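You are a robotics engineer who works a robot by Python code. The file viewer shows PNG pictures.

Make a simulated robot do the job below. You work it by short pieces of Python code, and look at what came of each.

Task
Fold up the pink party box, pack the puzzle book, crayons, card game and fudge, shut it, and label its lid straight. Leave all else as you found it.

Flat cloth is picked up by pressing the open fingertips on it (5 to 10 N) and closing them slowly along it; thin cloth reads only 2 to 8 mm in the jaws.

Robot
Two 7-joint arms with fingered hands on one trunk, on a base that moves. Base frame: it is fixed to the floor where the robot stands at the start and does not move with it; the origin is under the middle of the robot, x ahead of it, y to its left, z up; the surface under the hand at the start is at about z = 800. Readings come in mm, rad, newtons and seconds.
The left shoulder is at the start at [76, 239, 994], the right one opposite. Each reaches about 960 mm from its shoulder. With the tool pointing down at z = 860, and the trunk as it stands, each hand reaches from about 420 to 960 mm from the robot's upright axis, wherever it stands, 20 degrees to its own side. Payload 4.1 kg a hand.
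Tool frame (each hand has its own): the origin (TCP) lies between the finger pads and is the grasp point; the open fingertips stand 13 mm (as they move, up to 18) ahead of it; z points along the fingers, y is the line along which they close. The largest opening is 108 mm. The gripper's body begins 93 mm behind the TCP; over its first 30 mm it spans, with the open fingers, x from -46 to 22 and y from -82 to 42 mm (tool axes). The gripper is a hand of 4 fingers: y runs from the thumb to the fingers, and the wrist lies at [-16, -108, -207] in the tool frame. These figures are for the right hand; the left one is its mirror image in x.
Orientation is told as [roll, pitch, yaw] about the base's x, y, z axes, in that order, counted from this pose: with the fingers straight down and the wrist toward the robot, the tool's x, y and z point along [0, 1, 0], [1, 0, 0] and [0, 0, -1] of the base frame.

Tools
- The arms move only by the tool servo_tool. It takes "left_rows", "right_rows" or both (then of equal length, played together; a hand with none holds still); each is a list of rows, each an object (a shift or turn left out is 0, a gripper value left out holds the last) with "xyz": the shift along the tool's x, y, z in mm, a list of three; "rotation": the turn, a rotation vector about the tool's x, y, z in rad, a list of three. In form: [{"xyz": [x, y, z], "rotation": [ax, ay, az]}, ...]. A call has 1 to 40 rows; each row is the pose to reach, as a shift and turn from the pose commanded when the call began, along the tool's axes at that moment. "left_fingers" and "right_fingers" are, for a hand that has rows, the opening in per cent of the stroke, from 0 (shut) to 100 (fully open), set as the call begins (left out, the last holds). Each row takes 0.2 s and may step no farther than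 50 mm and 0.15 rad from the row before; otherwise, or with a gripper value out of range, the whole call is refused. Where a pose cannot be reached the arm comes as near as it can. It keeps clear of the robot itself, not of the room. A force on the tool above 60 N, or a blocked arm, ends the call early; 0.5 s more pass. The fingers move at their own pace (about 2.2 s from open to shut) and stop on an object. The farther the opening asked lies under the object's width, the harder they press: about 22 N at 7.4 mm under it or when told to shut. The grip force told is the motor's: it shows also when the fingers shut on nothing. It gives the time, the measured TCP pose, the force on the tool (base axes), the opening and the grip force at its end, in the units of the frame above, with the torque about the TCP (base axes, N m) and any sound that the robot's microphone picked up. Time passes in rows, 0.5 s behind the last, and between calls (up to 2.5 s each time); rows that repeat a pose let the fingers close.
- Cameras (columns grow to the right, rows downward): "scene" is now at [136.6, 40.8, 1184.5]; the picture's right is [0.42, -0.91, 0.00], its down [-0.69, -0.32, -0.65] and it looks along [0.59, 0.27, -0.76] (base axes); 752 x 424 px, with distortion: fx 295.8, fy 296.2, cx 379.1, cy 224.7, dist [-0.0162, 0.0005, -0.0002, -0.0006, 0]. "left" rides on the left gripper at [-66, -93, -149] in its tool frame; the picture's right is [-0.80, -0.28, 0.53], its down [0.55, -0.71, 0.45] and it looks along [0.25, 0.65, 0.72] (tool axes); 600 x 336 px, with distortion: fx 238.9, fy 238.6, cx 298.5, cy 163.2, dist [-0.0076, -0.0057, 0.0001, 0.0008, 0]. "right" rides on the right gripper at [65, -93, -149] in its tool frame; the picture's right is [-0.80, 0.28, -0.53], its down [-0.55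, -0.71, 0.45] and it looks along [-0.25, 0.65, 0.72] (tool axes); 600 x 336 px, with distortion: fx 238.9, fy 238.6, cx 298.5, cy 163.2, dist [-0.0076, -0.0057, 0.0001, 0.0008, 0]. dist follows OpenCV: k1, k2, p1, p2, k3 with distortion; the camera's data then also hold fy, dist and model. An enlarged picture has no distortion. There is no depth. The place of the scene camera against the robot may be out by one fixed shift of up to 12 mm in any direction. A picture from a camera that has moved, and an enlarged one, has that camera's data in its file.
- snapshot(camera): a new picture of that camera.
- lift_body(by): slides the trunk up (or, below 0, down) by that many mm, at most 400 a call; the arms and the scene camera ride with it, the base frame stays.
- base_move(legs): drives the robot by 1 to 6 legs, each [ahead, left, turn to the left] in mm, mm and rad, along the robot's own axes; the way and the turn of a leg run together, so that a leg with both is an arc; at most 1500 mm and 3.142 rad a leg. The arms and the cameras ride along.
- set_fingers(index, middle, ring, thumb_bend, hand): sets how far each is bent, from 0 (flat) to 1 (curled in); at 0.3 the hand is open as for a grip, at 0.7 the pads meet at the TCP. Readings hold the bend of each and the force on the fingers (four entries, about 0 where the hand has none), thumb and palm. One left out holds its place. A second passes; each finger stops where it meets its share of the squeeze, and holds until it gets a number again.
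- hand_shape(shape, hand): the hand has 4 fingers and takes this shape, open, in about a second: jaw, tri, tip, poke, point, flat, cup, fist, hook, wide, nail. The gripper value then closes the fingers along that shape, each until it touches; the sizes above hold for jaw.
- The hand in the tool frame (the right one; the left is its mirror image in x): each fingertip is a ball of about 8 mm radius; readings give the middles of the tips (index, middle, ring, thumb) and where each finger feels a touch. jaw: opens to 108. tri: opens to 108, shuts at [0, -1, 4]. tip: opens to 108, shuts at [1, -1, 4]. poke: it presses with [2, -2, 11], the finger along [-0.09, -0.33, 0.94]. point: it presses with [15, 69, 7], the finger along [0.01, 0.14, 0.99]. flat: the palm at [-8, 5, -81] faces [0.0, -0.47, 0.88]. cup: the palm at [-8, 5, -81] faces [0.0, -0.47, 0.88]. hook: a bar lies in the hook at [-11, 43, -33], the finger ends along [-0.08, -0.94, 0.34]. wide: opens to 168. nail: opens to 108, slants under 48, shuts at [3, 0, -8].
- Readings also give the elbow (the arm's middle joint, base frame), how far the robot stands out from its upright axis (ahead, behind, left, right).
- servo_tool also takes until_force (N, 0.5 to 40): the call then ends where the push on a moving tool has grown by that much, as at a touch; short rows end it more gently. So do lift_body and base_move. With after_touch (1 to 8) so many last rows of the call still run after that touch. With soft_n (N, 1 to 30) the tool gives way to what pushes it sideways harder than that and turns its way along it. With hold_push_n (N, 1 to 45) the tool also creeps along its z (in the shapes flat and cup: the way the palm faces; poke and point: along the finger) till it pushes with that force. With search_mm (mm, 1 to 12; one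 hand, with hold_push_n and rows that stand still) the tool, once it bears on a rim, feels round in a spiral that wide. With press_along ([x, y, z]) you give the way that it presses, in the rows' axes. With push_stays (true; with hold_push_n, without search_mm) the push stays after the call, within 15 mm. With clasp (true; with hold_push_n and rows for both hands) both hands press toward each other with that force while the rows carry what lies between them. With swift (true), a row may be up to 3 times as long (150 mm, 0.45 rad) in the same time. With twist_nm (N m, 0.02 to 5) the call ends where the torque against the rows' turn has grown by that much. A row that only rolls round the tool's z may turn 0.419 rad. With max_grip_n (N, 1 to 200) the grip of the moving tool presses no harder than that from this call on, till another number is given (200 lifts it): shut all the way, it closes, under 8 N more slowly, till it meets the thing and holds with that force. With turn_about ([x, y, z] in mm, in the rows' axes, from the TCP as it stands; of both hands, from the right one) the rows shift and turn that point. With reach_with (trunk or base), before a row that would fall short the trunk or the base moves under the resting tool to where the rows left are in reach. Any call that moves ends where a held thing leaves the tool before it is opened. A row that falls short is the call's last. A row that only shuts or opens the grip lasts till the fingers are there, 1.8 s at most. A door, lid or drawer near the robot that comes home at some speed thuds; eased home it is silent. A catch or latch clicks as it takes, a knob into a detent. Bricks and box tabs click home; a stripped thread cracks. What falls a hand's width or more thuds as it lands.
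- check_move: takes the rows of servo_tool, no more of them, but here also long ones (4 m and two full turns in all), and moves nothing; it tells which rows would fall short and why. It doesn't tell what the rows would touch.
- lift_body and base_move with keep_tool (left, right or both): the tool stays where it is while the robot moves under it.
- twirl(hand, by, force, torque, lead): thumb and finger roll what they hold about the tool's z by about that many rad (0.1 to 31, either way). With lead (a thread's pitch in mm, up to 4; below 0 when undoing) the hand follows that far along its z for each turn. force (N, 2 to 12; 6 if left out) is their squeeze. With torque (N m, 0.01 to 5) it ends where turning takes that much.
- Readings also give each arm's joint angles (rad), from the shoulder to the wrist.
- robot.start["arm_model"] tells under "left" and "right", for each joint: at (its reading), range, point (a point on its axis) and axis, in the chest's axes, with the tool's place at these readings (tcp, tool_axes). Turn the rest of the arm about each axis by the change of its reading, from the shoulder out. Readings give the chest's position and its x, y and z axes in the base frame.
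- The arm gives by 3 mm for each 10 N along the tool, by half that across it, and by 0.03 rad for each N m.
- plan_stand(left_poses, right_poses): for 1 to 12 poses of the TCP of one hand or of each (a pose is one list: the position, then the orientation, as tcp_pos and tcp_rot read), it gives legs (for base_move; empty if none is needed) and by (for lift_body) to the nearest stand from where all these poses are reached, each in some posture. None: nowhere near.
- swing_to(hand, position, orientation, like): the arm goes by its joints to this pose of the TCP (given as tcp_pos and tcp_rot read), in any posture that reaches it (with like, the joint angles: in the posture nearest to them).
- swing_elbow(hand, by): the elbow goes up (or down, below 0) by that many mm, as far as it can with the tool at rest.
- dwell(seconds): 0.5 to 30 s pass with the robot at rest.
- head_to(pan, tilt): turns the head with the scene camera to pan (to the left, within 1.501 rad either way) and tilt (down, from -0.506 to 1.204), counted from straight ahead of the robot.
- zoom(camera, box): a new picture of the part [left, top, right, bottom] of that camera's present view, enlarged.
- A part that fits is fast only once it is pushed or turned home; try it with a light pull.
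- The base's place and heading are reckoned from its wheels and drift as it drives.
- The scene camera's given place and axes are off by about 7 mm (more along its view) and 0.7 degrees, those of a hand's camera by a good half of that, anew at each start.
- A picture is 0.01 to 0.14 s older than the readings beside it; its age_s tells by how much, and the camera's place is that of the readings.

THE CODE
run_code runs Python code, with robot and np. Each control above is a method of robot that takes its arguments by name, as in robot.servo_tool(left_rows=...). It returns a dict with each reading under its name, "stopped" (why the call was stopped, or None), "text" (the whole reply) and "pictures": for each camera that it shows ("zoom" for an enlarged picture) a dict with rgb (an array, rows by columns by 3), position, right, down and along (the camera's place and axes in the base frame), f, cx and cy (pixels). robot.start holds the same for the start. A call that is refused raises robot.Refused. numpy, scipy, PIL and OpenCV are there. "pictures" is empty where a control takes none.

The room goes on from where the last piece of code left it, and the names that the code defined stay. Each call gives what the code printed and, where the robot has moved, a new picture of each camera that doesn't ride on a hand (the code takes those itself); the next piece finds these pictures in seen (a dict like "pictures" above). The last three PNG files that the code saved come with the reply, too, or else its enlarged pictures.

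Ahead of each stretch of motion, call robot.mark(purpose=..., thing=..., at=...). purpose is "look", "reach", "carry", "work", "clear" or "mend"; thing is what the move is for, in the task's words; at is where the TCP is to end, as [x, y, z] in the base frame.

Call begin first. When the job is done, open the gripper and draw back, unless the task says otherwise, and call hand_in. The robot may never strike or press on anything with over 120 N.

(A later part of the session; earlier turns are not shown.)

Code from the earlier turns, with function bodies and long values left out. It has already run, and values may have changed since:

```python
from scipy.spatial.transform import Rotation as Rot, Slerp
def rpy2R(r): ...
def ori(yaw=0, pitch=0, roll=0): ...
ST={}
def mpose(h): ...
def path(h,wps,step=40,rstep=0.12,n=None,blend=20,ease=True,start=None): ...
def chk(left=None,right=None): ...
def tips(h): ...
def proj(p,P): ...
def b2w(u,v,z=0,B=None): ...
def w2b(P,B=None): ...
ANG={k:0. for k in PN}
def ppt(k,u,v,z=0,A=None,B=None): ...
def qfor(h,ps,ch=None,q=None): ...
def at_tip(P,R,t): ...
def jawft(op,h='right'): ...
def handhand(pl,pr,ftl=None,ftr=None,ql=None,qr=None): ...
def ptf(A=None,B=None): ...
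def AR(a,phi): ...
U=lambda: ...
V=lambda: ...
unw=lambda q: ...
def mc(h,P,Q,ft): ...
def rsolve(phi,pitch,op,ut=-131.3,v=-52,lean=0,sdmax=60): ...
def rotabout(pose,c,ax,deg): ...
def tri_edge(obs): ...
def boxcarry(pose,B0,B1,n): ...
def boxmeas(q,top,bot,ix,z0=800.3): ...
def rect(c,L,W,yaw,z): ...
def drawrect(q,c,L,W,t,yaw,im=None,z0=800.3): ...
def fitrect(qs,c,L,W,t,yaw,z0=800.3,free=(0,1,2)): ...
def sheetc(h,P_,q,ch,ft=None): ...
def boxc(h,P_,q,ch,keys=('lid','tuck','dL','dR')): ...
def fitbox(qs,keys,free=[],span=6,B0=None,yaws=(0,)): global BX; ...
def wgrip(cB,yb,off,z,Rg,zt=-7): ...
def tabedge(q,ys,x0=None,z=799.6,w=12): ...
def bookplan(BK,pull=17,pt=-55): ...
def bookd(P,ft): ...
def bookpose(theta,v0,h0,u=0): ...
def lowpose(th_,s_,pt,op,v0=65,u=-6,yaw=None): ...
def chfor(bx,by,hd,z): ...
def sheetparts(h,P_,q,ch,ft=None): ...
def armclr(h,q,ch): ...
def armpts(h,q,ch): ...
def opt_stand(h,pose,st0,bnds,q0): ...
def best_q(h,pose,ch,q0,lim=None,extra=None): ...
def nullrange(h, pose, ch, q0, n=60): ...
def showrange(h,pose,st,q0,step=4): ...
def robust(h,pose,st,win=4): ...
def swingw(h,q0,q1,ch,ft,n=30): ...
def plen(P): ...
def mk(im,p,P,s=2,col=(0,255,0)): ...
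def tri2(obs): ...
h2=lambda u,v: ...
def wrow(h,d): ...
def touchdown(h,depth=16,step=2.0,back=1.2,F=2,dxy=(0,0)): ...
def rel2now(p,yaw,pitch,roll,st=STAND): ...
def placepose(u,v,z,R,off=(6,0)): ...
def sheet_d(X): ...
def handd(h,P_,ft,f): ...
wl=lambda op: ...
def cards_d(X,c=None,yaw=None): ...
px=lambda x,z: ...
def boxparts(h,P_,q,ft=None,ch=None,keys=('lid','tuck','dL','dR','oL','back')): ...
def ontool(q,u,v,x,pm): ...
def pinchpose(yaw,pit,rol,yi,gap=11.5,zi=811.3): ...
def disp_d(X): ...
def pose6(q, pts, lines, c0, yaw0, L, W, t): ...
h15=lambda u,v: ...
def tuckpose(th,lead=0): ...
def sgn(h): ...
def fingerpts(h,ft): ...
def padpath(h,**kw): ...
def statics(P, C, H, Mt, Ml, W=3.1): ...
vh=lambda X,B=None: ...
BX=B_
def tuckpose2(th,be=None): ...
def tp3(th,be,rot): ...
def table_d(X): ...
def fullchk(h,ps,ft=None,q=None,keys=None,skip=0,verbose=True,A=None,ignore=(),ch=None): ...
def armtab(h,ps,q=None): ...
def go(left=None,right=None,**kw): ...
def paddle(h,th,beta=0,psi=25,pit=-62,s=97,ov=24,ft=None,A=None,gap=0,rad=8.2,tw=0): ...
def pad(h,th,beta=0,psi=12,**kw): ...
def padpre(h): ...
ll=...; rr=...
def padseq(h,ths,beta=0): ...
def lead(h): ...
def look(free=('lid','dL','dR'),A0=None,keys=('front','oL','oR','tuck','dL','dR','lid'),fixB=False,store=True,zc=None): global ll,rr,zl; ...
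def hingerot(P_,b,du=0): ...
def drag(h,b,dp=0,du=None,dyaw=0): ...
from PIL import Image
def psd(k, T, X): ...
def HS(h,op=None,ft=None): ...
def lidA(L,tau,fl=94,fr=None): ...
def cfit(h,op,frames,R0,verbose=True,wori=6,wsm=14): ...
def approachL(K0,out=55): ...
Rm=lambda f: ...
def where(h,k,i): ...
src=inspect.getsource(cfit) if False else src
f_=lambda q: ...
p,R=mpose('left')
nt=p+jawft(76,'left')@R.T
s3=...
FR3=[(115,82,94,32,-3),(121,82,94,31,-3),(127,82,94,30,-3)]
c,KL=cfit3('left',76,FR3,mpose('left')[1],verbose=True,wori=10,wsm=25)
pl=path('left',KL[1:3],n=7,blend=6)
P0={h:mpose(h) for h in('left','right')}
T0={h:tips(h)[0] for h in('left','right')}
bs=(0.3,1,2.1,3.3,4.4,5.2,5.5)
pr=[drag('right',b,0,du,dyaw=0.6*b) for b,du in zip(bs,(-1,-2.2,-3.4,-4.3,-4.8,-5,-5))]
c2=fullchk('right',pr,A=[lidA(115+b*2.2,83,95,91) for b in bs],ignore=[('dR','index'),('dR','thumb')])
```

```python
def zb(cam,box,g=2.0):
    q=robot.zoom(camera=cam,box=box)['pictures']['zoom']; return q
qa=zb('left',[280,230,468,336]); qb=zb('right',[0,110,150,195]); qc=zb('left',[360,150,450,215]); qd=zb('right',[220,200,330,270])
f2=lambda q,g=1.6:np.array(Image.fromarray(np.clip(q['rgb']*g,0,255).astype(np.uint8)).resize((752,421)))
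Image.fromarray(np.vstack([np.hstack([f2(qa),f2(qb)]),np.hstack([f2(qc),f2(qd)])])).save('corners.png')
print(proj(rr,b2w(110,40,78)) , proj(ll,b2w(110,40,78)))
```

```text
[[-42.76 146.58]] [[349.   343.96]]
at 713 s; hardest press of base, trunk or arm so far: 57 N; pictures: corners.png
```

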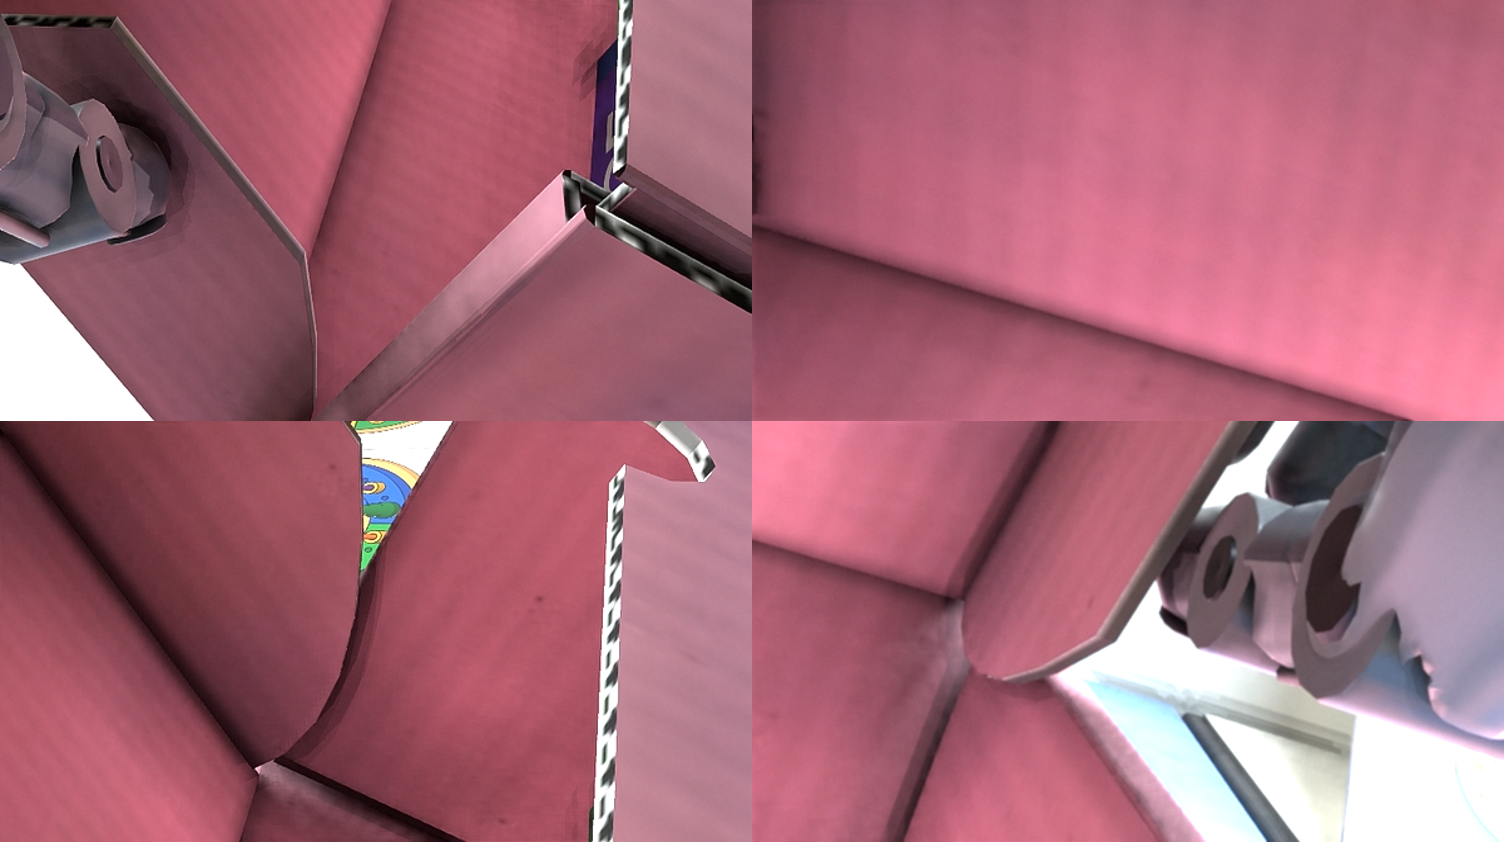

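```python
yb=np.degrees(BX[2]); ANG['tuck']=84.5; Lnow=ANG['lid']+ANG['back']
def onpanel(h,op,k,flat_v,u,R,A,gap=-1.0,i=None,fing=(0,1,2)):
    # pose with orientation R so that fingertip i lies over (u,flat_v) on the outer face of panel k and the nearest tip has the given gap
    ft=jawft(op,h); Rp,tp=ptf(A)[k]; n=-Rp[:,2]; i=0 if i is None else i
    p=Rp@np.array([flat_v,u,-9.5])+tp-R@ft[i]; g=min((p+R@ft[j]-(Rp@np.array([flat_v,u,-9.5])+tp))@n for j in fing)
    return (p+n*(gap-g),R)
RF=40; RR=ori(yb+3,-42,0)
SEQ=[(Lnow,84.5),(135,88),(145,97),(151,103),(155,104.5),(158,103)]
PR=[onpanel('right',RF,'tuck',304.2+47,-38,RR,lidA(L_,t,88.5)) for L_,t in SEQ]
for p,(L_,t) in zip(PR,SEQ):
    print(L_,t,p[0].round(),np.round(w2b(ppt('tuck',0,375,0,lidA(L_,t))),1),end=' '); fullchk('right',[p],ft=jawft(RF),A=lidA(L_,t,88.5),ignore=[('tuck','index_tip'),('tuck','middle_tip')])
for (yw,pt,rl) in[(-93,-47,49),(-85,-35,35),(-75,-30,25),(-60,-30,20),(-50,-30,10)]:
    print(yw,pt,rl); R=rpy2R(np.radians([rl,pt,yw]))
    ps=[onpanel('left',76,'lid',153.6+122,68,R,lidA(L_,t,88.5)) for L_,t in[(127,85),(145,97),(158,103),(180,85)]]
    As=[lidA(L_,t,88.5) for L_,t in[(127,85),(145,97),(158,103),(180,85)]]
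    fullchk('left',ps,ft=jawft(76,'left'),A=As,ignore=[('lid','index_tip'),('lid','middle_tip'),('lid','ring_tip')])
    print('    thumb end',np.round(w2b(ps[-1][0]+R@jawft(76,'left')[3])),'tips',[np.round(w2b(ps[-1][0]+R@jawft(76,'left')[j])).tolist() for j in range(3)])
```

```text
124.5656127965149 84.5 [ 308. -116.  971.] [ -0.  -66.6 164.9]    right 1 err 0.709 mg 0.0 [(2, 'tuck', 'ring_tip', 0), (37, 'lid', 'middle_tip', 0), (41, 'dR', 'ring_tip', 0), (62, 'front', 'thumb_tip', 0), (86, 'iR', 'thumb_tip', 0)] q [-0.18  0.7  -0.65  2.48 -0.87 -0.99  1.14]
135 88 [ 291. -117.  943.] [  0.  -77.5 133.5]    right 1 err 0.013 mg 0.0 [(2, 'tuck', 'ring_tip', 0), (33, 'lid', 'ring', 0), (39, 'dR', 'ring_tip', 0), (41, 'front', 'thumb_tip', 0), (74, 'iR', 'thumb_tip', 0)] q [-0.01  0.78 -0.94  2.48 -0.83 -1.14  1.24]
145 97 [ 285. -117.  912.] [  0.  -75.8  99.2]    right 1 err 0.0 mg 0.06 [(2, 'tuck', 'ring_tip', 0), (26, 'front', 'thumb_tip', 0), (27, 'lid', 'ring', 0), (35, 'dR', 'ring_tip', 0), (55, 'iR', 'ring_tip', 0)] q [ 0.37  1.02 -1.44  2.42 -0.93 -1.41  1.68]
151 103 [ 285. -117.  893.] [  0.  -70.5  80.2]    right 1 err 0.001 mg 0.11 [(1, 'tuck', 'ring_tip', 0), (22, 'front', 'index_tip', 0), (23, 'lid', 'ring', 0), (32, 'dR', 'ring_tip', 0), (42, 'iR', 'ring_tip', 0)] q [ 0.36  1.01 -1.45  2.37 -0.96 -1.39  1.72]
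155 104.5 [ 284. -118.  881.] [  0.  -68.6  69.3]    right 1 err 0.001 mg 0.14 [(1, 'tuck', 'ring_tip', 0), (11, 'front', 'index_tip', 0), (20, 'lid', 'ring', 0), (32, 'dR', 'ring_tip', 0), (35, 'iR', 'ring_tip', 0)] q [ 0.35  1.   -1.46  2.34 -0.98 -1.37  1.75]
158 103 [ 282. -118.  874.] [ -0.  -69.9  61.8]    right 1 err 0.001 mg 0.16 [(1, 'tuck', 'ring_tip', 0), (4, 'front', 'index_tip', 0), (20, 'lid', 'ring', 0), (32, 'dR', 'ring', 0), (32, 'iR', 'ring_tip', 0)] q [ 0.34  1.   -1.47  2.32 -0.99 -1.37  1.76]
-93 -47 49
   left 4 err 0.001 mg 0.58 [(-10, 'lid', 'index', 0), (-10, 'tuck', 'index', 0), (4, 'dL', 'middle', 0), (5, 'table', 'fore', 3), (10, 'oL', 'thumb_tip', 2)] q [ 1.02  0.8  -1.92  1.79 -1.56 -0.94  2.12]
    thumb end [141. -23.  21.] tips [[68.0, -41.0, 84.0], [76.0, -28.0, 94.0], [87.0, -17.0, 105.0]]
-85 -35 35
   left 4 err 0.0 mg 0.45 [(-3, 'lid', 'index', 0), (-3, 'tuck', 'index', 0), (17, 'dL', 'middle', 0), (22, 'oL', 'thumb_tip', 3), (27, 'front', 'index', 3)] q [ 1.17  0.87 -1.98  1.96 -1.24 -0.71  1.97]
    thumb end [153. -31.  36.] tips [[68.0, -41.0, 84.0], [74.0, -26.0, 93.0], [82.0, -13.0, 104.0]]
-75 -30 25
   left 4 err 0.0 mg 0.35 [(1, 'lid', 'index', 0), (1, 'tuck', 'index', 0), (22, 'dL', 'middle', 0), (26, 'oL', 'thumb_tip', 3), (31, 'front', 'index', 3)] q [ 1.23  0.87 -2.02  2.07 -0.92 -0.72  1.83]
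    thumb end [156. -45.  42.] tips [[68.0, -41.0, 84.0], [74.0, -25.0, 91.0], [83.0, -12.0, 101.0]]
-60 -30 20
   left 4 err 0.0 mg 0.21 [(2, 'lid', 'index', 0), (2, 'tuck', 'index', 0), (21, 'dL', 'middle', 0), (22, 'oL', 'thumb_tip', 3), (24, 'iL', 'ring_tip', 3)] q [ 1.15  0.81 -2.    2.18 -0.68 -1.    1.68]
    thumb end [152. -67.  41.] tips [[68.0, -41.0, 84.0], [78.0, -26.0, 90.0], [89.0, -14.0, 98.0]]
-50 -30 10
   left 4 err 0.001 mg 0.19 [(4, 'lid', 'index', 0), (5, 'tuck', 'index', 0), (15, 'dL', 'ring_tip', 3), (15, 'oL', 'thumb_tip', 3), (18, 'iL', 'ring_tip', 3)] q [ 1.12  0.8  -1.96  2.2  -0.61 -1.03  1.77]
    thumb end [146. -80.  39.] tips [[68.0, -41.0, 84.0], [80.0, -27.0, 87.0], [92.0, -15.0, 93.0]]
at 713 s; hardest press of base, trunk or arm so far: 57 N; pictures: none, as the robot has not moved
```

```python
SEQ=[(Lnow,84.5),(135,88),(145,97),(151,103),(156,104.5)]
As=[lidA(L_,t,88.5) for L_,t in SEQ]
RLn=rpy2R(np.radians([27,-31,-76]))
PL=[onpanel('left',76,'lid',153.6+120,68,RLn,A) for A in As]
IGR=[('tuck','index_tip'),('tuck','middle_tip'),('tuck','ring_tip')]
for RF in(30,45):
  for yw,pt,rl in[(5,-58,0),(15,-52,0),(22,-45,0),(15,-58,0),(25,-55,-8)]:
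    RR=ori(yb+yw,pt,rl); PR=[onpanel('right',RF,'tuck',304.2+46,-52,RR,A,i=1) for A in As]
    pre=path('right',[(PR[0][0]+[0,-90,0],RR),PR[0]],step=25)
    o=qfor('right',pre+PR); print(RF,yw,pt,rl,'q4max',round(max(k[0][3] for k in o),2),'hh',min(handhand(a,b,jawft(76,'left'),jawft(RF))[0] for a,b in zip(PL,PR)),handhand(mpose('left'),PR[0],None,jawft(RF)))
    fullchk('right',PR,ft=jawft(RF),A=As,ignore=IGR,q=o[len(pre)][0])
```

```text
30 5 -58 0 q4max 2.35 hh 100.3 (58.0, 'index_tip', 'index_tip')
   right 5 err 0.0 mg 0.13 [(8, 'front', 'thumb_tip', 3), (8, 'tuck', 'index', 4), (25, 'lid', 'ring', 4), (36, 'dR', 'ring_tip', 4), (38, 'iR', 'ring_tip', 4)] q [ 0.32  0.97 -1.46  2.13 -1.33 -1.35  1.98]
30 15 -52 0 q4max 2.4 hh 102.5 (59.3, 'index_tip', 'index_tip')
   right 5 err 0.0 mg 0.08 [(5, 'tuck', 'ring', 4), (8, 'front', 'index_tip', 4), (21, 'lid', 'ring', 4), (35, 'dR', 'ring_tip', 4), (38, 'iR', 'ring_tip', 4)] q [ 0.36  1.12 -1.47  2.19 -1.29 -1.13  2.06]
30 22 -45 0 q4max 2.44 hh 104.1 (60.5, 'index_tip', 'index_tip')
   right 5 err 0.0 mg 0.04 [(3, 'tuck', 'ring', 4), (8, 'front', 'index_tip', 4), (17, 'lid', 'ring', 4), (34, 'dR', 'ring', 4), (39, 'iR', 'ring_tip', 4)] q [ 0.42  1.24 -1.47  2.25 -1.2  -0.94  2.08]
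30 15 -58 0 q4max 2.33 hh 103.7 (59.3, 'index_tip', 'index_tip')
   right 5 err 0.0 mg 0.16 [(6, 'tuck', 'ring', 4), (8, 'front', 'index_tip', 4), (23, 'lid', 'ring', 4), (35, 'dR', 'ring_tip', 4), (38, 'iR', 'ring_tip', 4)] q [ 0.34  1.09 -1.45  2.11 -1.42 -1.16  2.16]
30 25 -55 -8 q4max 2.35 hh 104.1 (60.0, 'index_tip', 'index_tip')
   right 5 err 0.0 mg 0.14 [(6, 'front', 'index_tip', 4), (6, 'tuck', 'ring', 4), (21, 'lid', 'ring', 4), (35, 'dR', 'ring_tip', 4), (39, 'iR', 'ring_tip', 4)] q [ 0.37  1.14 -1.46  2.14 -1.4  -1.08  2.11]
45 5 -58 0 q4max 2.34 hh 101.0 (58.1, 'index_tip', 'index_tip')
   right 5 err 0.0 mg 0.14 [(9, 'front', 'index_tip', 4), (9, 'tuck', 'index', 4), (26, 'lid', 'ring', 4), (33, 'table', 'thumb_tip', 4), (36, 'dR', 'ring_tip', 4)] q [ 0.31  0.97 -1.47  2.11 -1.35 -1.35  1.99]
45 15 -52 0 q4max 2.39 hh 103.3 (59.3, 'index_tip', 'index_tip')
   right 5 err 0.0 mg 0.09 [(6, 'tuck', 'ring', 4), (8, 'front', 'index_tip', 4), (22, 'lid', 'ring', 4), (35, 'dR', 'ring_tip', 4), (37, 'table', 'thumb_tip', 4)] q [ 0.35  1.12 -1.47  2.18 -1.31 -1.13  2.08]
45 22 -45 0 q4max 2.43 hh 105.0 (60.6, 'index_tip', 'index_tip')
   right 5 err 0.0 mg 0.05 [(4, 'tuck', 'ring', 4), (8, 'front', 'index_tip', 4), (19, 'lid', 'ring', 4), (35, 'dR', 'ring', 4), (39, 'iR', 'ring_tip', 4)] q [ 0.4   1.24 -1.48  2.24 -1.23 -0.95  2.1 ]
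45 15 -58 0 q4max 2.32 hh 104.5 (59.3, 'index_tip', 'index_tip')
   right 5 err 0.0 mg 0.17 [(7, 'tuck', 'ring', 4), (8, 'front', 'index_tip', 4), (24, 'lid', 'ring', 4), (33, 'table', 'thumb_tip', 4), (35, 'dR', 'ring_tip', 4)] q [ 0.33  1.09 -1.46  2.09 -1.44 -1.17  2.17]
45 25 -55 -8 q4max 2.34 hh 105.0 (60.1, 'index_tip', 'index_tip')
   right 5 err 0.0 mg 0.15 [(6, 'front', 'index_tip', 4), (7, 'tuck', 'ring', 4), (22, 'lid', 'ring', 4), (35, 'dR', 'ring_tip', 4), (35, 'table', 'thumb_tip', 4)] q [ 0.36  1.14 -1.47  2.12 -1.42 -1.09  2.12]
at 713 s; hardest press of base, trunk or arm so far: 57 N; pictures: none, as the robot has not moved
```

```python
RF=45; RR=ori(yb+6,-58,0)
PR=[onpanel('right',RF,'tuck',304.2+46,-52,RR,A,i=1) for A in As]
m0=mpose('right'); print(m0[0],np.round(w2b(m0[0])),PR[0][0].round(),np.round(w2b(PR[0][0])), ST['time'])
Rm=lambda f:Rot.from_rotvec(f*Rot.from_matrix(RR@m0[1].T).as_rotvec()).as_matrix()@m0[1]
nT=-ptf()['tuck'][0][:,2]
w1=(m0[0]-U()*22-V()*14+[0,0,8],m0[1])
w2=(b2w(-160,w2b(PR[0][0])[1]-14,w2b(PR[0][0])[2]+6),Rm(0.6))
w3=(PR[0][0]+nT*22-U()*30,RR)
w4=(PR[0][0]+nT*6,RR)
pr=path('right',[w1,w2,w3,w4],step=28,rstep=0.1,blend=18); n=len(pr)
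A0_=lidA(Lnow,84.5,94,88.5)
for k in(-2,0,2): fullchk('right',pr,ft=[jawft(min(RF,4+9*max(0,i+k))) for i in range(n)],A=A0_,skip=1)
print(min(handhand(mpose('left'),p,None,jawft(RF))[0] for p in pr))
chk(right=pr)
```

```text
[ 382.1 -184.1  916.7] [-123.   -5.  113.] [ 311. -111.  963.] [-44. -70. 159.] 712.6
   right 10 err 0.0 mg 0.09 [(5, 'tuck', 'middle_tip', 9), (18, 'dR', 'index_tip', 1), (38, 'lid', 'middle_tip', 9), (38, 'oR', 'thumb_tip', 1), (41, 'iR', 'thumb_tip', 1)] q [ 0.4   1.05 -1.39  2.36 -1.16 -1.33  1.8 ]
   right 10 err 0.0 mg 0.09 [(5, 'tuck', 'middle_tip', 9), (19, 'dR', 'index_tip', 1), (34, 'oR', 'thumb_tip', 1), (38, 'iR', 'thumb_tip', 1), (38, 'lid', 'middle_tip', 9)] q [ 0.4   1.05 -1.39  2.36 -1.16 -1.33  1.8 ]
   right 10 err 0.0 mg 0.09 [(5, 'tuck', 'middle_tip', 9), (21, 'dR', 'index_tip', 1), (27, 'oR', 'thumb_tip', 1), (32, 'iR', 'thumb_tip', 1), (37, 'lid', 'index', 1)] q [ 0.4   1.05 -1.39  2.36 -1.16 -1.33  1.8 ]
58.6
every row is in reach
right fingertips at the last pose, as now bent (base frame): [[314.0, -102.0, 973.0], [319.0, -121.0, 973.0], [319.0, -138.0, 976.0], [304.0, -113.0, 957.0]]
at 713 s; hardest press of base, trunk or arm so far: 57 N; pictures: scene
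```

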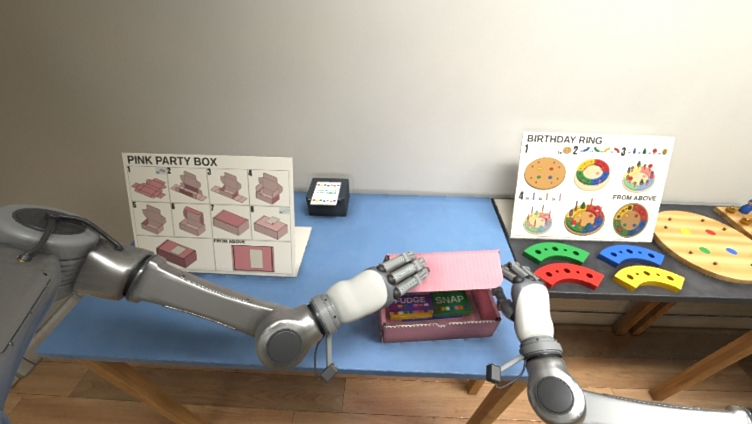

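```python
pr2=pr+[(PR[0][0]+nT*1,RR),(PR[0][0]-nT*2.5,RR)]
robot.mark(purpose='reach',thing='tuck flap of the pink party box',at=pr2[-1][0].round().tolist())
r=go(right=pr2,rf=RF)
print(ST['left_contact_force'],ST['left_finger forces'])
ANG['dR']=89
r_=look(free=('lid','dL','dR','tuck'))
print([where('right','tuck',i) for i in range(3)])
```

```text
t=716.0 stopped=None
 right: p=[ 309.8 -111.4  961.5] rpy=[ -0.4 -58.2  11.2] F=[-0.4, 1.5, 1.7] M=[-0.04, -0.04, 0.04] w=45.5 g=0.1 ff=[0.0, 1.4, 0.1, 0.1, 0.0, 0.1]
  >left_touch: [[-9.1, 44.8, 8.9], [6.8, 46.4, 11.1], [27.4, 38.4, 5.5], [3.4, -44.5, 6.6]]
  >right_touch: [-, [-14.5, 32.6, 13.8], -, -]
[-0.7, 0.7, 3.2] [1.3, 1.6, 0.3, 0.1, 1.0, 0.0]
B [377.4  -61.89] 4.92 {'lid': 37.7, 'dL': 94.8, 'dR': 88.3, 'tuck': 86.3} gain 1.037
[{'s': np.float64(200.1), 'u': np.float64(-32.8), 'z': np.float64(-9.6), 'sd': np.float64(-21.3)}, {'s': np.float64(197.1), 'u': np.float64(-50.6), 'z': np.float64(-9.0), 'sd': np.float64(-24.3)}, {'s': np.float64(196.6), 'u': np.float64(-68.7), 'z': np.float64(-13.0), 'sd': np.float64(-24.8)}]
at 716 s; hardest press of base, trunk or arm so far: 57 N; pictures: scene, l.png, r.png, z.png
```

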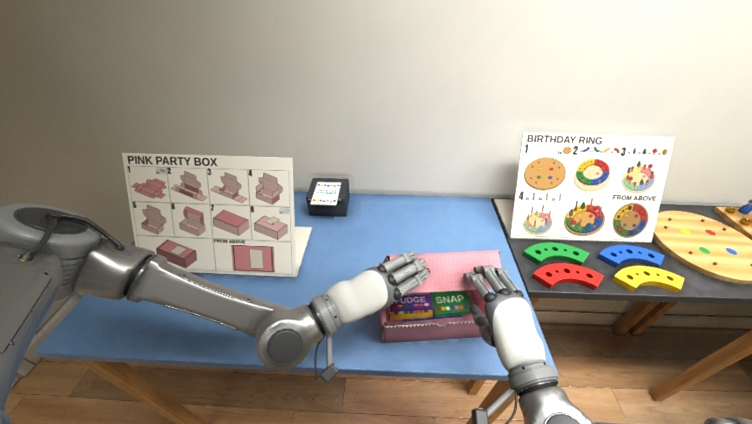

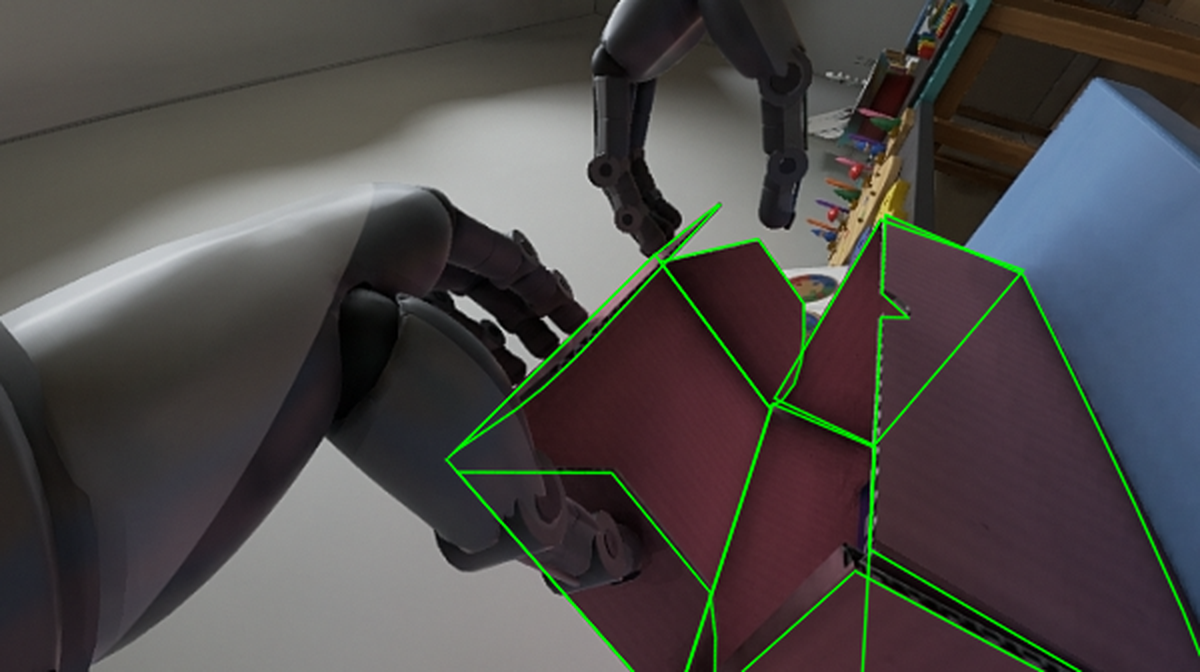

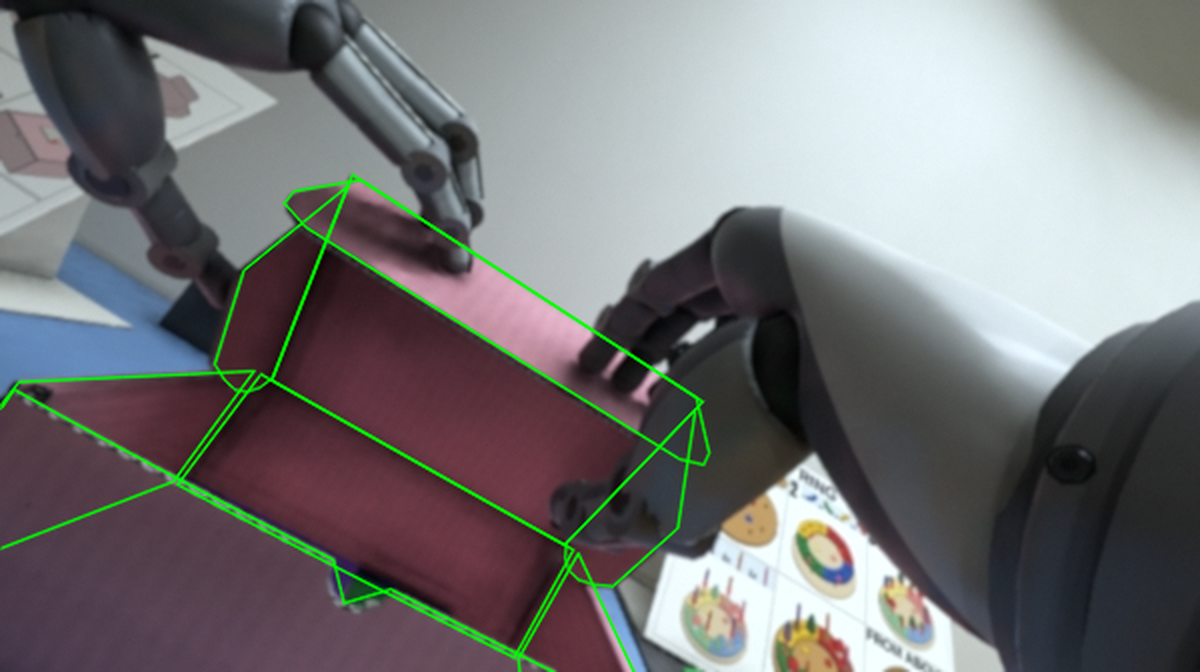

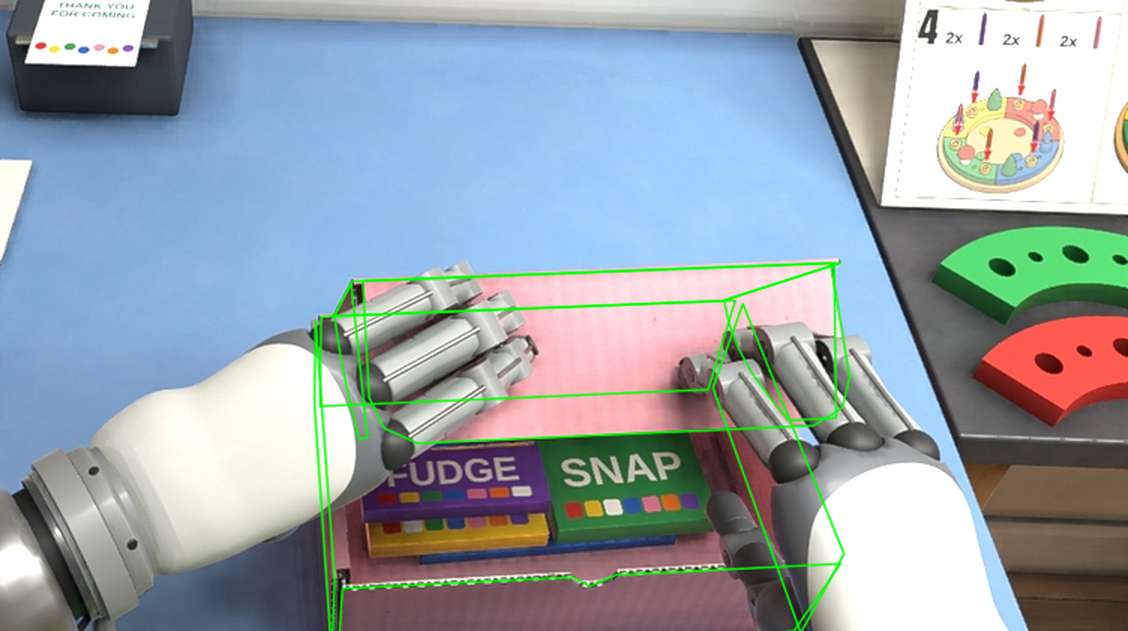

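```python
yb=np.degrees(BX[2]); Lnow=ANG['lid']+ANG['back']
A1=lidA(128,89,88.3); T1=ptf(A1); nL=-T1['lid'][0][:,2]; nT=-ptf()['tuck'][0][:,2]
m0=mpose('left'); Rm=lambda f:Rot.from_rotvec(f*Rot.from_matrix(RLn@m0[1].T).as_rotvec()).as_matrix()@m0[1]
ftl=jawft(76,'left')
E=onpanel('left',76,'lid',153.6+122,66,RLn,A1,gap=1)
tipE=E[0]+RLn@ftl[0]; tip0=m0[0]+m0[1]@ftl[0]; C=ppt('lid',58,304.2,0,A1)
wps=[at_tip(tip0+nT*14+U()*8+V()*4,Rm(0.15),ftl[0]),at_tip(C+[0,0,26]+V()*4,Rm(0.6),ftl[0]),at_tip(tipE+nL*16+[0,0,6],RLn,ftl[0]),E]
pl=path('left',wps,step=16,rstep=0.07,blend=12); n=len(pl)
print(n); fullchk('left',pl,ft=ftl,A=lidA(126,88,88.3),skip=1); fullchk('left',pl,ft=ftl,A=lidA(126,88,88.3),skip=2,ignore=[('lid','index_tip')])
for p in pl: print(np.round(w2b(p[0]+p[1]@ftl[0])),np.round(w2b(p[0]+p[1]@ftl[3])))
# right: same contact point on the tuck, carried along
Rt,tt=ptf()['tuck']; cR=Rt.T@(tips('right')[1]-tt); TTr=mpose('right')[1].T@(tips('right')[1]-mpose('right')[0]); print(cR,TTr)
def ron(L_,t,dz=0,da=0):
    Rp,tp=ptf(lidA(L_,t))['tuck']; return at_tip(Rp@(cR+[da,0,dz])+tp,RR,TTr)
print(ron(128,89,1.5)[0],mpose('right')[0])
```

```text
9
   left 9 err 0.001 mg 0.33 [(-4, 'lid', 'index_tip', 8), (-3, 'tuck', 'index', 8), (6, 'dL', 'thumb_tip', 1), (58, 'oL', 'thumb_tip', 8), (59, 'iL', 'thumb_tip', 1)] q [ 1.4   0.97 -1.94  2.09 -0.82 -0.58  1.87]
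   left 9 err 0.001 mg 0.33 [(-3, 'lid', 'index', 8), (-3, 'tuck', 'index', 8), (12, 'dL', 'thumb_tip', 2), (58, 'oL', 'thumb_tip', 8), (61, 'iL', 'thumb_tip', 8)] q [ 1.4   0.97 -1.94  2.09 -0.82 -0.58  1.87]
[ 46. -41. 195.] [122. -25. 134.]
[ 50. -37. 202.] [128. -24. 143.]
[ 53. -27. 209.] [133. -16. 152.]
[ 56. -14. 216.] [138.  -7. 163.]
[ 60.  -1. 215.] [144.   3. 165.]
[ 62.  11. 205.] [148.  12. 158.]
[ 65.  22. 196.] [152.  21. 152.]
[ 66.  20. 185.] [154.  18. 142.]
[ 66.  14. 178.] [154.  12. 135.]
[350.66 -50.65  -9.03] [-9.5 32.6  5. ]
[ 305.46 -111.61  950.52] [ 309.8 -111.4  961.5]
at 716 s; hardest press of base, trunk or arm so far: 57 N; pictures: none, as the robot has not moved
```

```python
A1=lidA(132,87.5,88.3); T1=ptf(A1); nL=-T1['lid'][0][:,2]
RLn=rpy2R(np.radians([24,-31,-73]))
E=onpanel('left',76,'lid',153.6+122,66,RLn,A1,gap=1.5)
tipE=E[0]+RLn@ftl[0]; C=ppt('lid',58,304.2,0,lidA(128,87))
wps=[at_tip(tip0+nT*12+U()*8+V()*4,Rm(0.15),ftl[0]),at_tip(C+[0,0,24]+V()*4,Rm(0.6),ftl[0]),at_tip(tipE+nL*16+[0,0,8],RLn,ftl[0]),E]
pl=path('left',wps,step=15,rstep=0.07,blend=12); n=len(pl)
Ls=np.interp(np.arange(1,n+1),[0,1,n-2,n],[Lnow,Lnow+0.6,131.5,132]); ts=np.interp(np.arange(1,n+1),[0,2,n],[86.3,87.5,87.5])
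pr=[ron(L_,t,dz) for L_,t,dz in zip(Ls,ts,np.interp(np.arange(1,n+1),[0,2],[0,2]))]
Aseq=[lidA(L_-1,t,88.3) for L_,t in zip(Ls,ts)]
c1=fullchk('left',pl,ft=ftl,A=Aseq,skip=1,ignore=[('lid','index_tip')]); c2=fullchk('right',pr,A=Aseq,ignore=IGR)
assert c1>=-1 and c2>=3
robot.mark(purpose='work',thing='lid of the pink party box',at=pl[-1][0].round().tolist())
r=go(left=pl,right=pr)
ANG['lid']=131-ANG['back']; ANG['tuck']=88; ANG['dL']=88.5
r_=look(free=('lid','dL','dR','tuck'))
print([where('right','tuck',i) for i in range(2)],where('left','lid',0))
```

```text
left 10 err 0.002 mg 0.32 [(3, 'lid', 'index', 9), (3, 'tuck', 'index', 9), (6, 'dL', 'thumb_tip', 1), (53, 'oL', 'thumb_tip', 9), (56, 'iL', 'thumb_tip', 1)] q [ 1.4   0.97 -1.95  2.12 -0.77 -0.61  1.86]
   right 10 err 0.001 mg 0.16 [(12, 'tuck', 'middle', 1), (27, 'front', 'thumb_tip', 9), (40, 'lid', 'ring_tip', 9), (44, 'dR', 'ring_tip', 1), (68, 'iR', 'thumb_tip', 9)] q [ 0.38  1.03 -1.44  2.3  -1.23 -1.34  1.86]
t=717.0 stopped=stopped in row 3 (left hand): the held thing left the tool; the commanded pose is now the measured one
 left: p=[338.2  23.4 971.9] rpy=[ 44.6 -44.9 -89. ] F=[0.4, 0.5, -1.2] M=[0.02, 0.03, 0.01] w=82.2 g=0.1 ff=[0.0, 0.1, 0.0, 0.0, 0.0, 0.0]
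 right: p=[ 309.7 -113.6  958.8] rpy=[ -0.5 -58.6  11.4] F=[-0.8, -0.1, 2.9] M=[-0.02, -0.08, 0.0] w=47.1 g=0.1 ff=[0.0, 2.9, 0.0, 0.1, 0.0, 0.0]
  >right_touch: [-, [-15.3, 31.8, 13.0], -, -]
Traceback (most recent call last):
  File "code359", line 13, in <module>
    r=go(left=pl,right=pr)
  File "code316", line 30, in go
    return _go_prev(left=left,right=right,**kw)
  File "code37", line 7, in go
    raise RuntimeError('stopped: '+r['stopped'])
RuntimeError: stopped: stopped in row 3 (left hand): the held thing left the tool; the commanded pose is now the measured one
at 717 s; hardest press of base, trunk or arm so far: 57 N; pictures: scene
```

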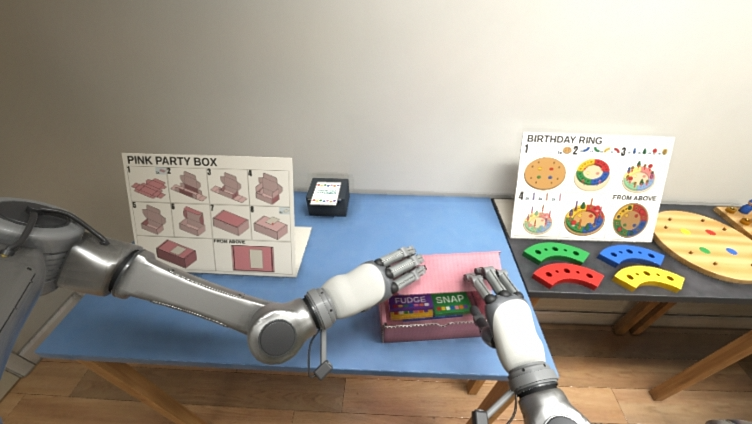

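```python
ANG['lid']=125.5-ANG['back']; ANG['tuck']=87; ANG['dL']=89
r_=look(free=('lid','dL','dR','tuck'))
print([where('right','tuck',i) for i in range(2)],where('left','tuck',0),ST['left_fingertips'])
```

```text
B [377.97 -62.19] 5.37 {'lid': 38.4, 'dL': 88.7, 'dR': 86.2, 'tuck': 85.3} gain 1.072
[{'s': np.float64(200.7), 'u': np.float64(-34.2), 'z': np.float64(-8.0), 'sd': np.float64(-20.7)}, {'s': np.float64(198.5), 'u': np.float64(-52.2), 'z': np.float64(-8.5), 'sd': np.float64(-22.9)}] {'s': np.float64(179.8), 'u': np.float64(49.0), 'z': np.float64(-14.5), 'sd': np.float64(-29.2)} [[-9.4, 47.9, 3.5], [8.9, 48.1, 3.6], [28.1, 49.3, 0.9], [6.0, -49.6, 2.2]]
at 717 s; hardest press of base, trunk or arm so far: 57 N; pictures: l.png, r.png, z.png
```

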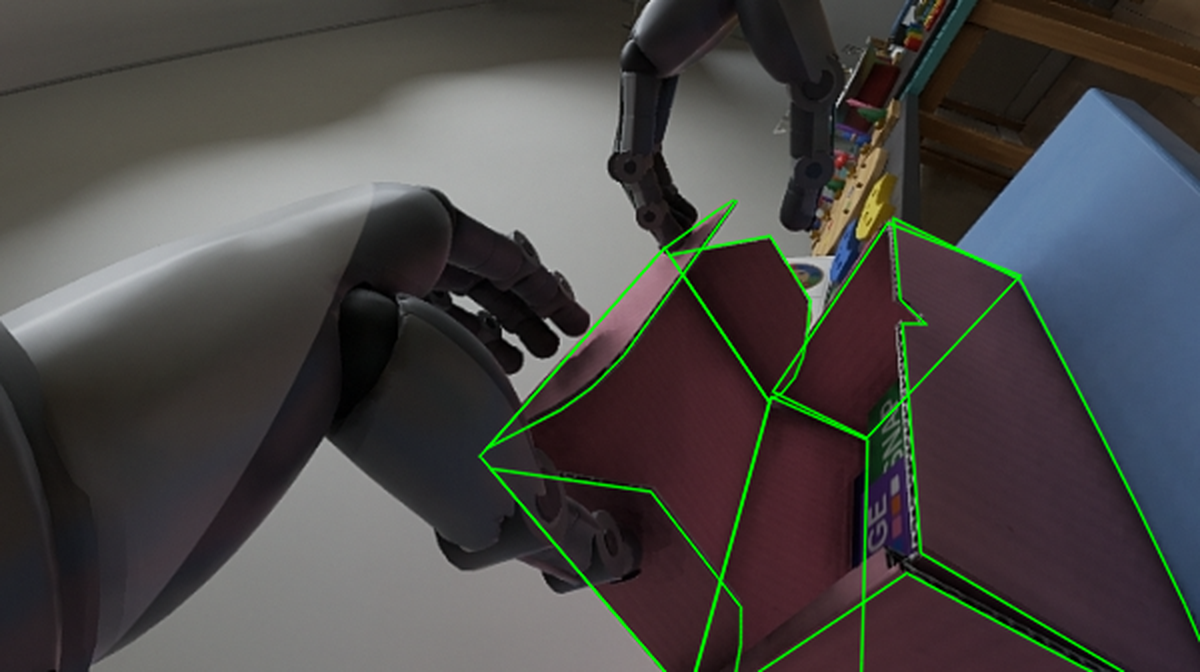

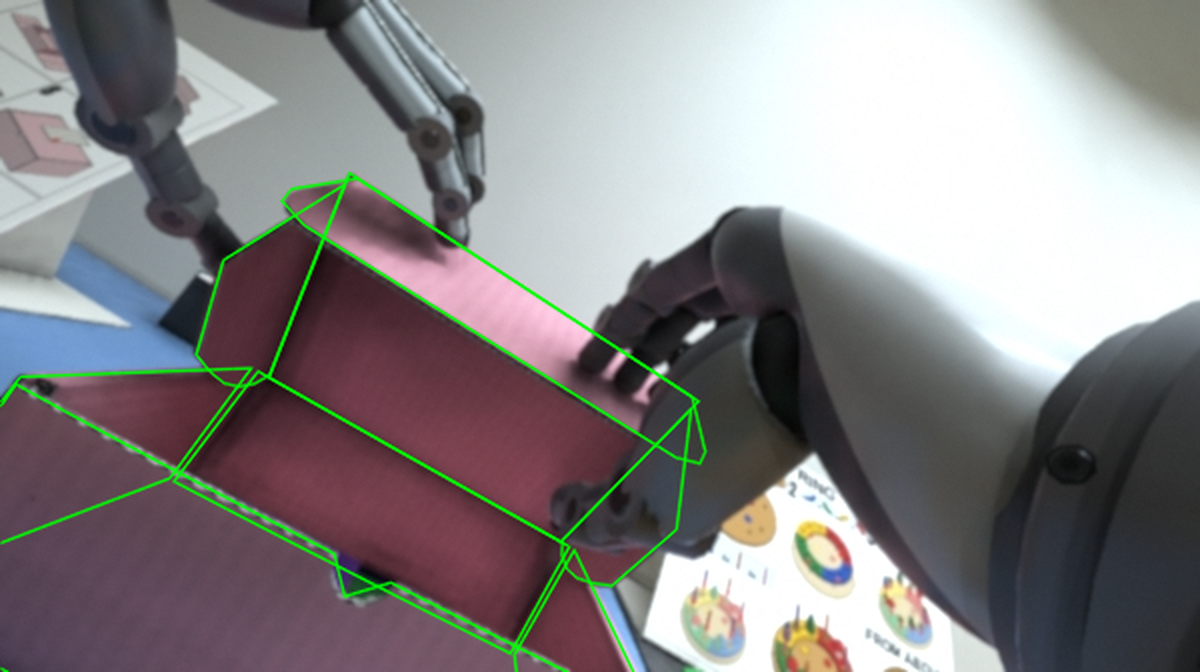

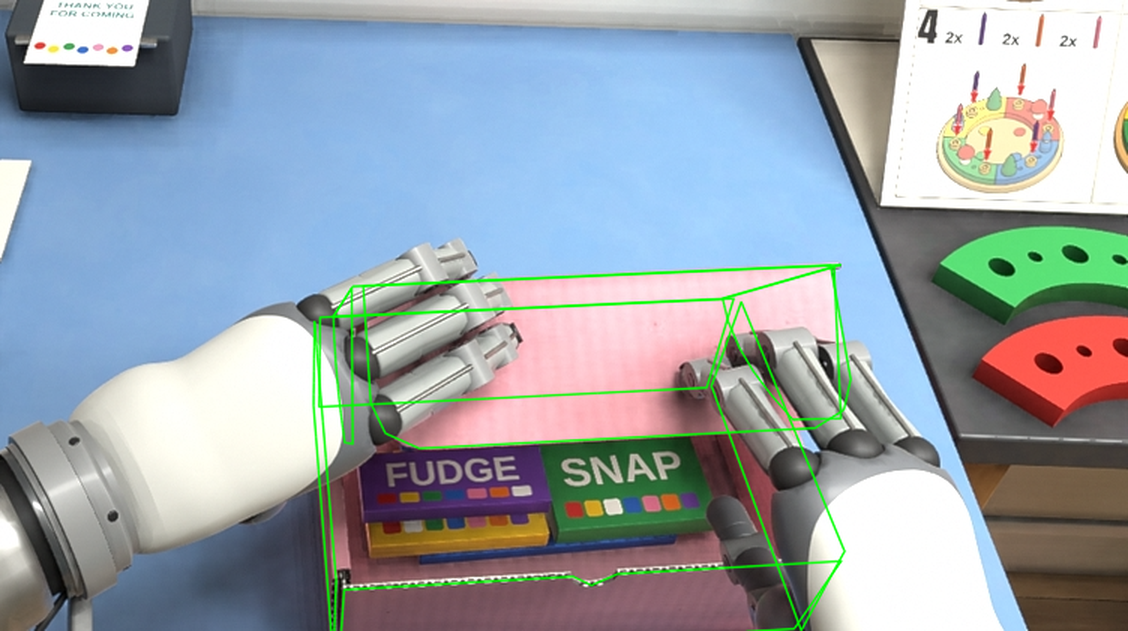

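```python
yb=np.degrees(BX[2]); Lnow=ANG['lid']+ANG['back']
Rt,tt=ptf()['tuck']; cR=Rt.T@(tips('right')[1]-tt); TTr=mpose('right')[1].T@(tips('right')[1]-mpose('right')[0])
A1=lidA(130,86,88.3); T1=ptf(A1); nL=-T1['lid'][0][:,2]
m0=mpose('left'); Rm=lambda f:Rot.from_rotvec(f*Rot.from_matrix(RLn@m0[1].T).as_rotvec()).as_matrix()@m0[1]
E=onpanel('left',76,'lid',153.6+122,66,RLn,A1,gap=1.5); tipE=E[0]+RLn@ftl[0]; C=ppt('lid',58,304.2,0,lidA(127,86))
wps=[at_tip(C+[0,0,24]+V()*(-4),Rm(0.5),ftl[0]),at_tip(tipE+nL*16+[0,0,10],RLn,ftl[0]),E]
pl=path('left',wps,step=15,rstep=0.07,blend=12); n=len(pl)
Ls=np.interp(np.arange(1,n+1),[0,1,n-2,n],[Lnow,Lnow+0.4,129.6,130])
pr=[ron(L_,85.8,dz) for L_,dz in zip(Ls,np.interp(np.arange(1,n+1),[0,2],[0,0.7]))]
Aseq=[lidA(L_-1,85.8,88.3) for L_ in Ls]
c1=fullchk('left',pl,ft=ftl,A=Aseq,skip=1,ignore=[('lid','index_tip')]); c2=fullchk('right',pr,A=Aseq,ignore=IGR)
assert c1>=-1 and c2>=3
robot.mark(purpose='work',thing='lid of the pink party box',at=pl[-1][0].round().tolist())
r=go(left=pl,right=pr)
ANG['lid']=129.5-ANG['back']; ANG['tuck']=86.5
r_=look(free=('lid','dL','dR','tuck'))
print([where('right','tuck',i) for i in range(2)],where('left','lid',0))
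```

```text
left 9 err 0.002 mg 0.31 [(2, 'lid', 'index', 8), (2, 'tuck', 'index', 8), (11, 'dL', 'thumb_tip', 1), (55, 'oL', 'thumb_tip', 8), (59, 'iL', 'thumb_tip', 8)] q [ 1.39  0.97 -1.94  2.11 -0.76 -0.59  1.85]
   right 9 err 0.001 mg 0.16 [(12, 'tuck', 'middle', 1), (32, 'front', 'thumb_tip', 8), (41, 'lid', 'ring_tip', 8), (44, 'dR', 'ring_tip', 8), (69, 'iR', 'thumb_tip', 8)] q [ 0.38  1.04 -1.42  2.31 -1.22 -1.34  1.86]
t=719.2 stopped=None
 left: p=[375.   49.6 958.5] rpy=[ 24.4 -31.2 -73.2] F=[0.6, 0.5, 0.3] M=[-0.05, 0.0, 0.0] w=82.2 g=0.1 ff=[0.3, 0.0, 0.0, 0.0, 0.0, 0.0]
 right: p=[ 301.9 -115.2  948.4] rpy=[ -0.5 -57.9  11.2] F=[-1.5, 0.0, 2.6] M=[0.0, -0.14, -0.01] w=47.3 g=0.1 ff=[0.0, 3.2, 0.1, 0.1, 0.0, 0.1]
  >right_touch: [-, [-14.1, 30.5, 13.0], -, -]
B [378.84 -61.91] 5.4 {'lid': 42.1, 'dL': 88.5, 'dR': 85.5, 'tuck': 88.1} gain 1.09
[{'s': np.float64(202.8), 'u': np.float64(-35.2), 'z': np.float64(-10.4), 'sd': np.float64(-18.6)}, {'s': np.float64(200.5), 'u': np.float64(-53.2), 'z': np.float64(-10.6), 'sd': np.float64(-20.9)}] {'s': np.float64(120.9), 'u': np.float64(66.1), 'z': np.float64(-8.1), 'sd': np.float64(-29.7)}
at 719 s; hardest press of base, trunk or arm so far: 57 N; pictures: scene, l.png, r.png, z.png
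```

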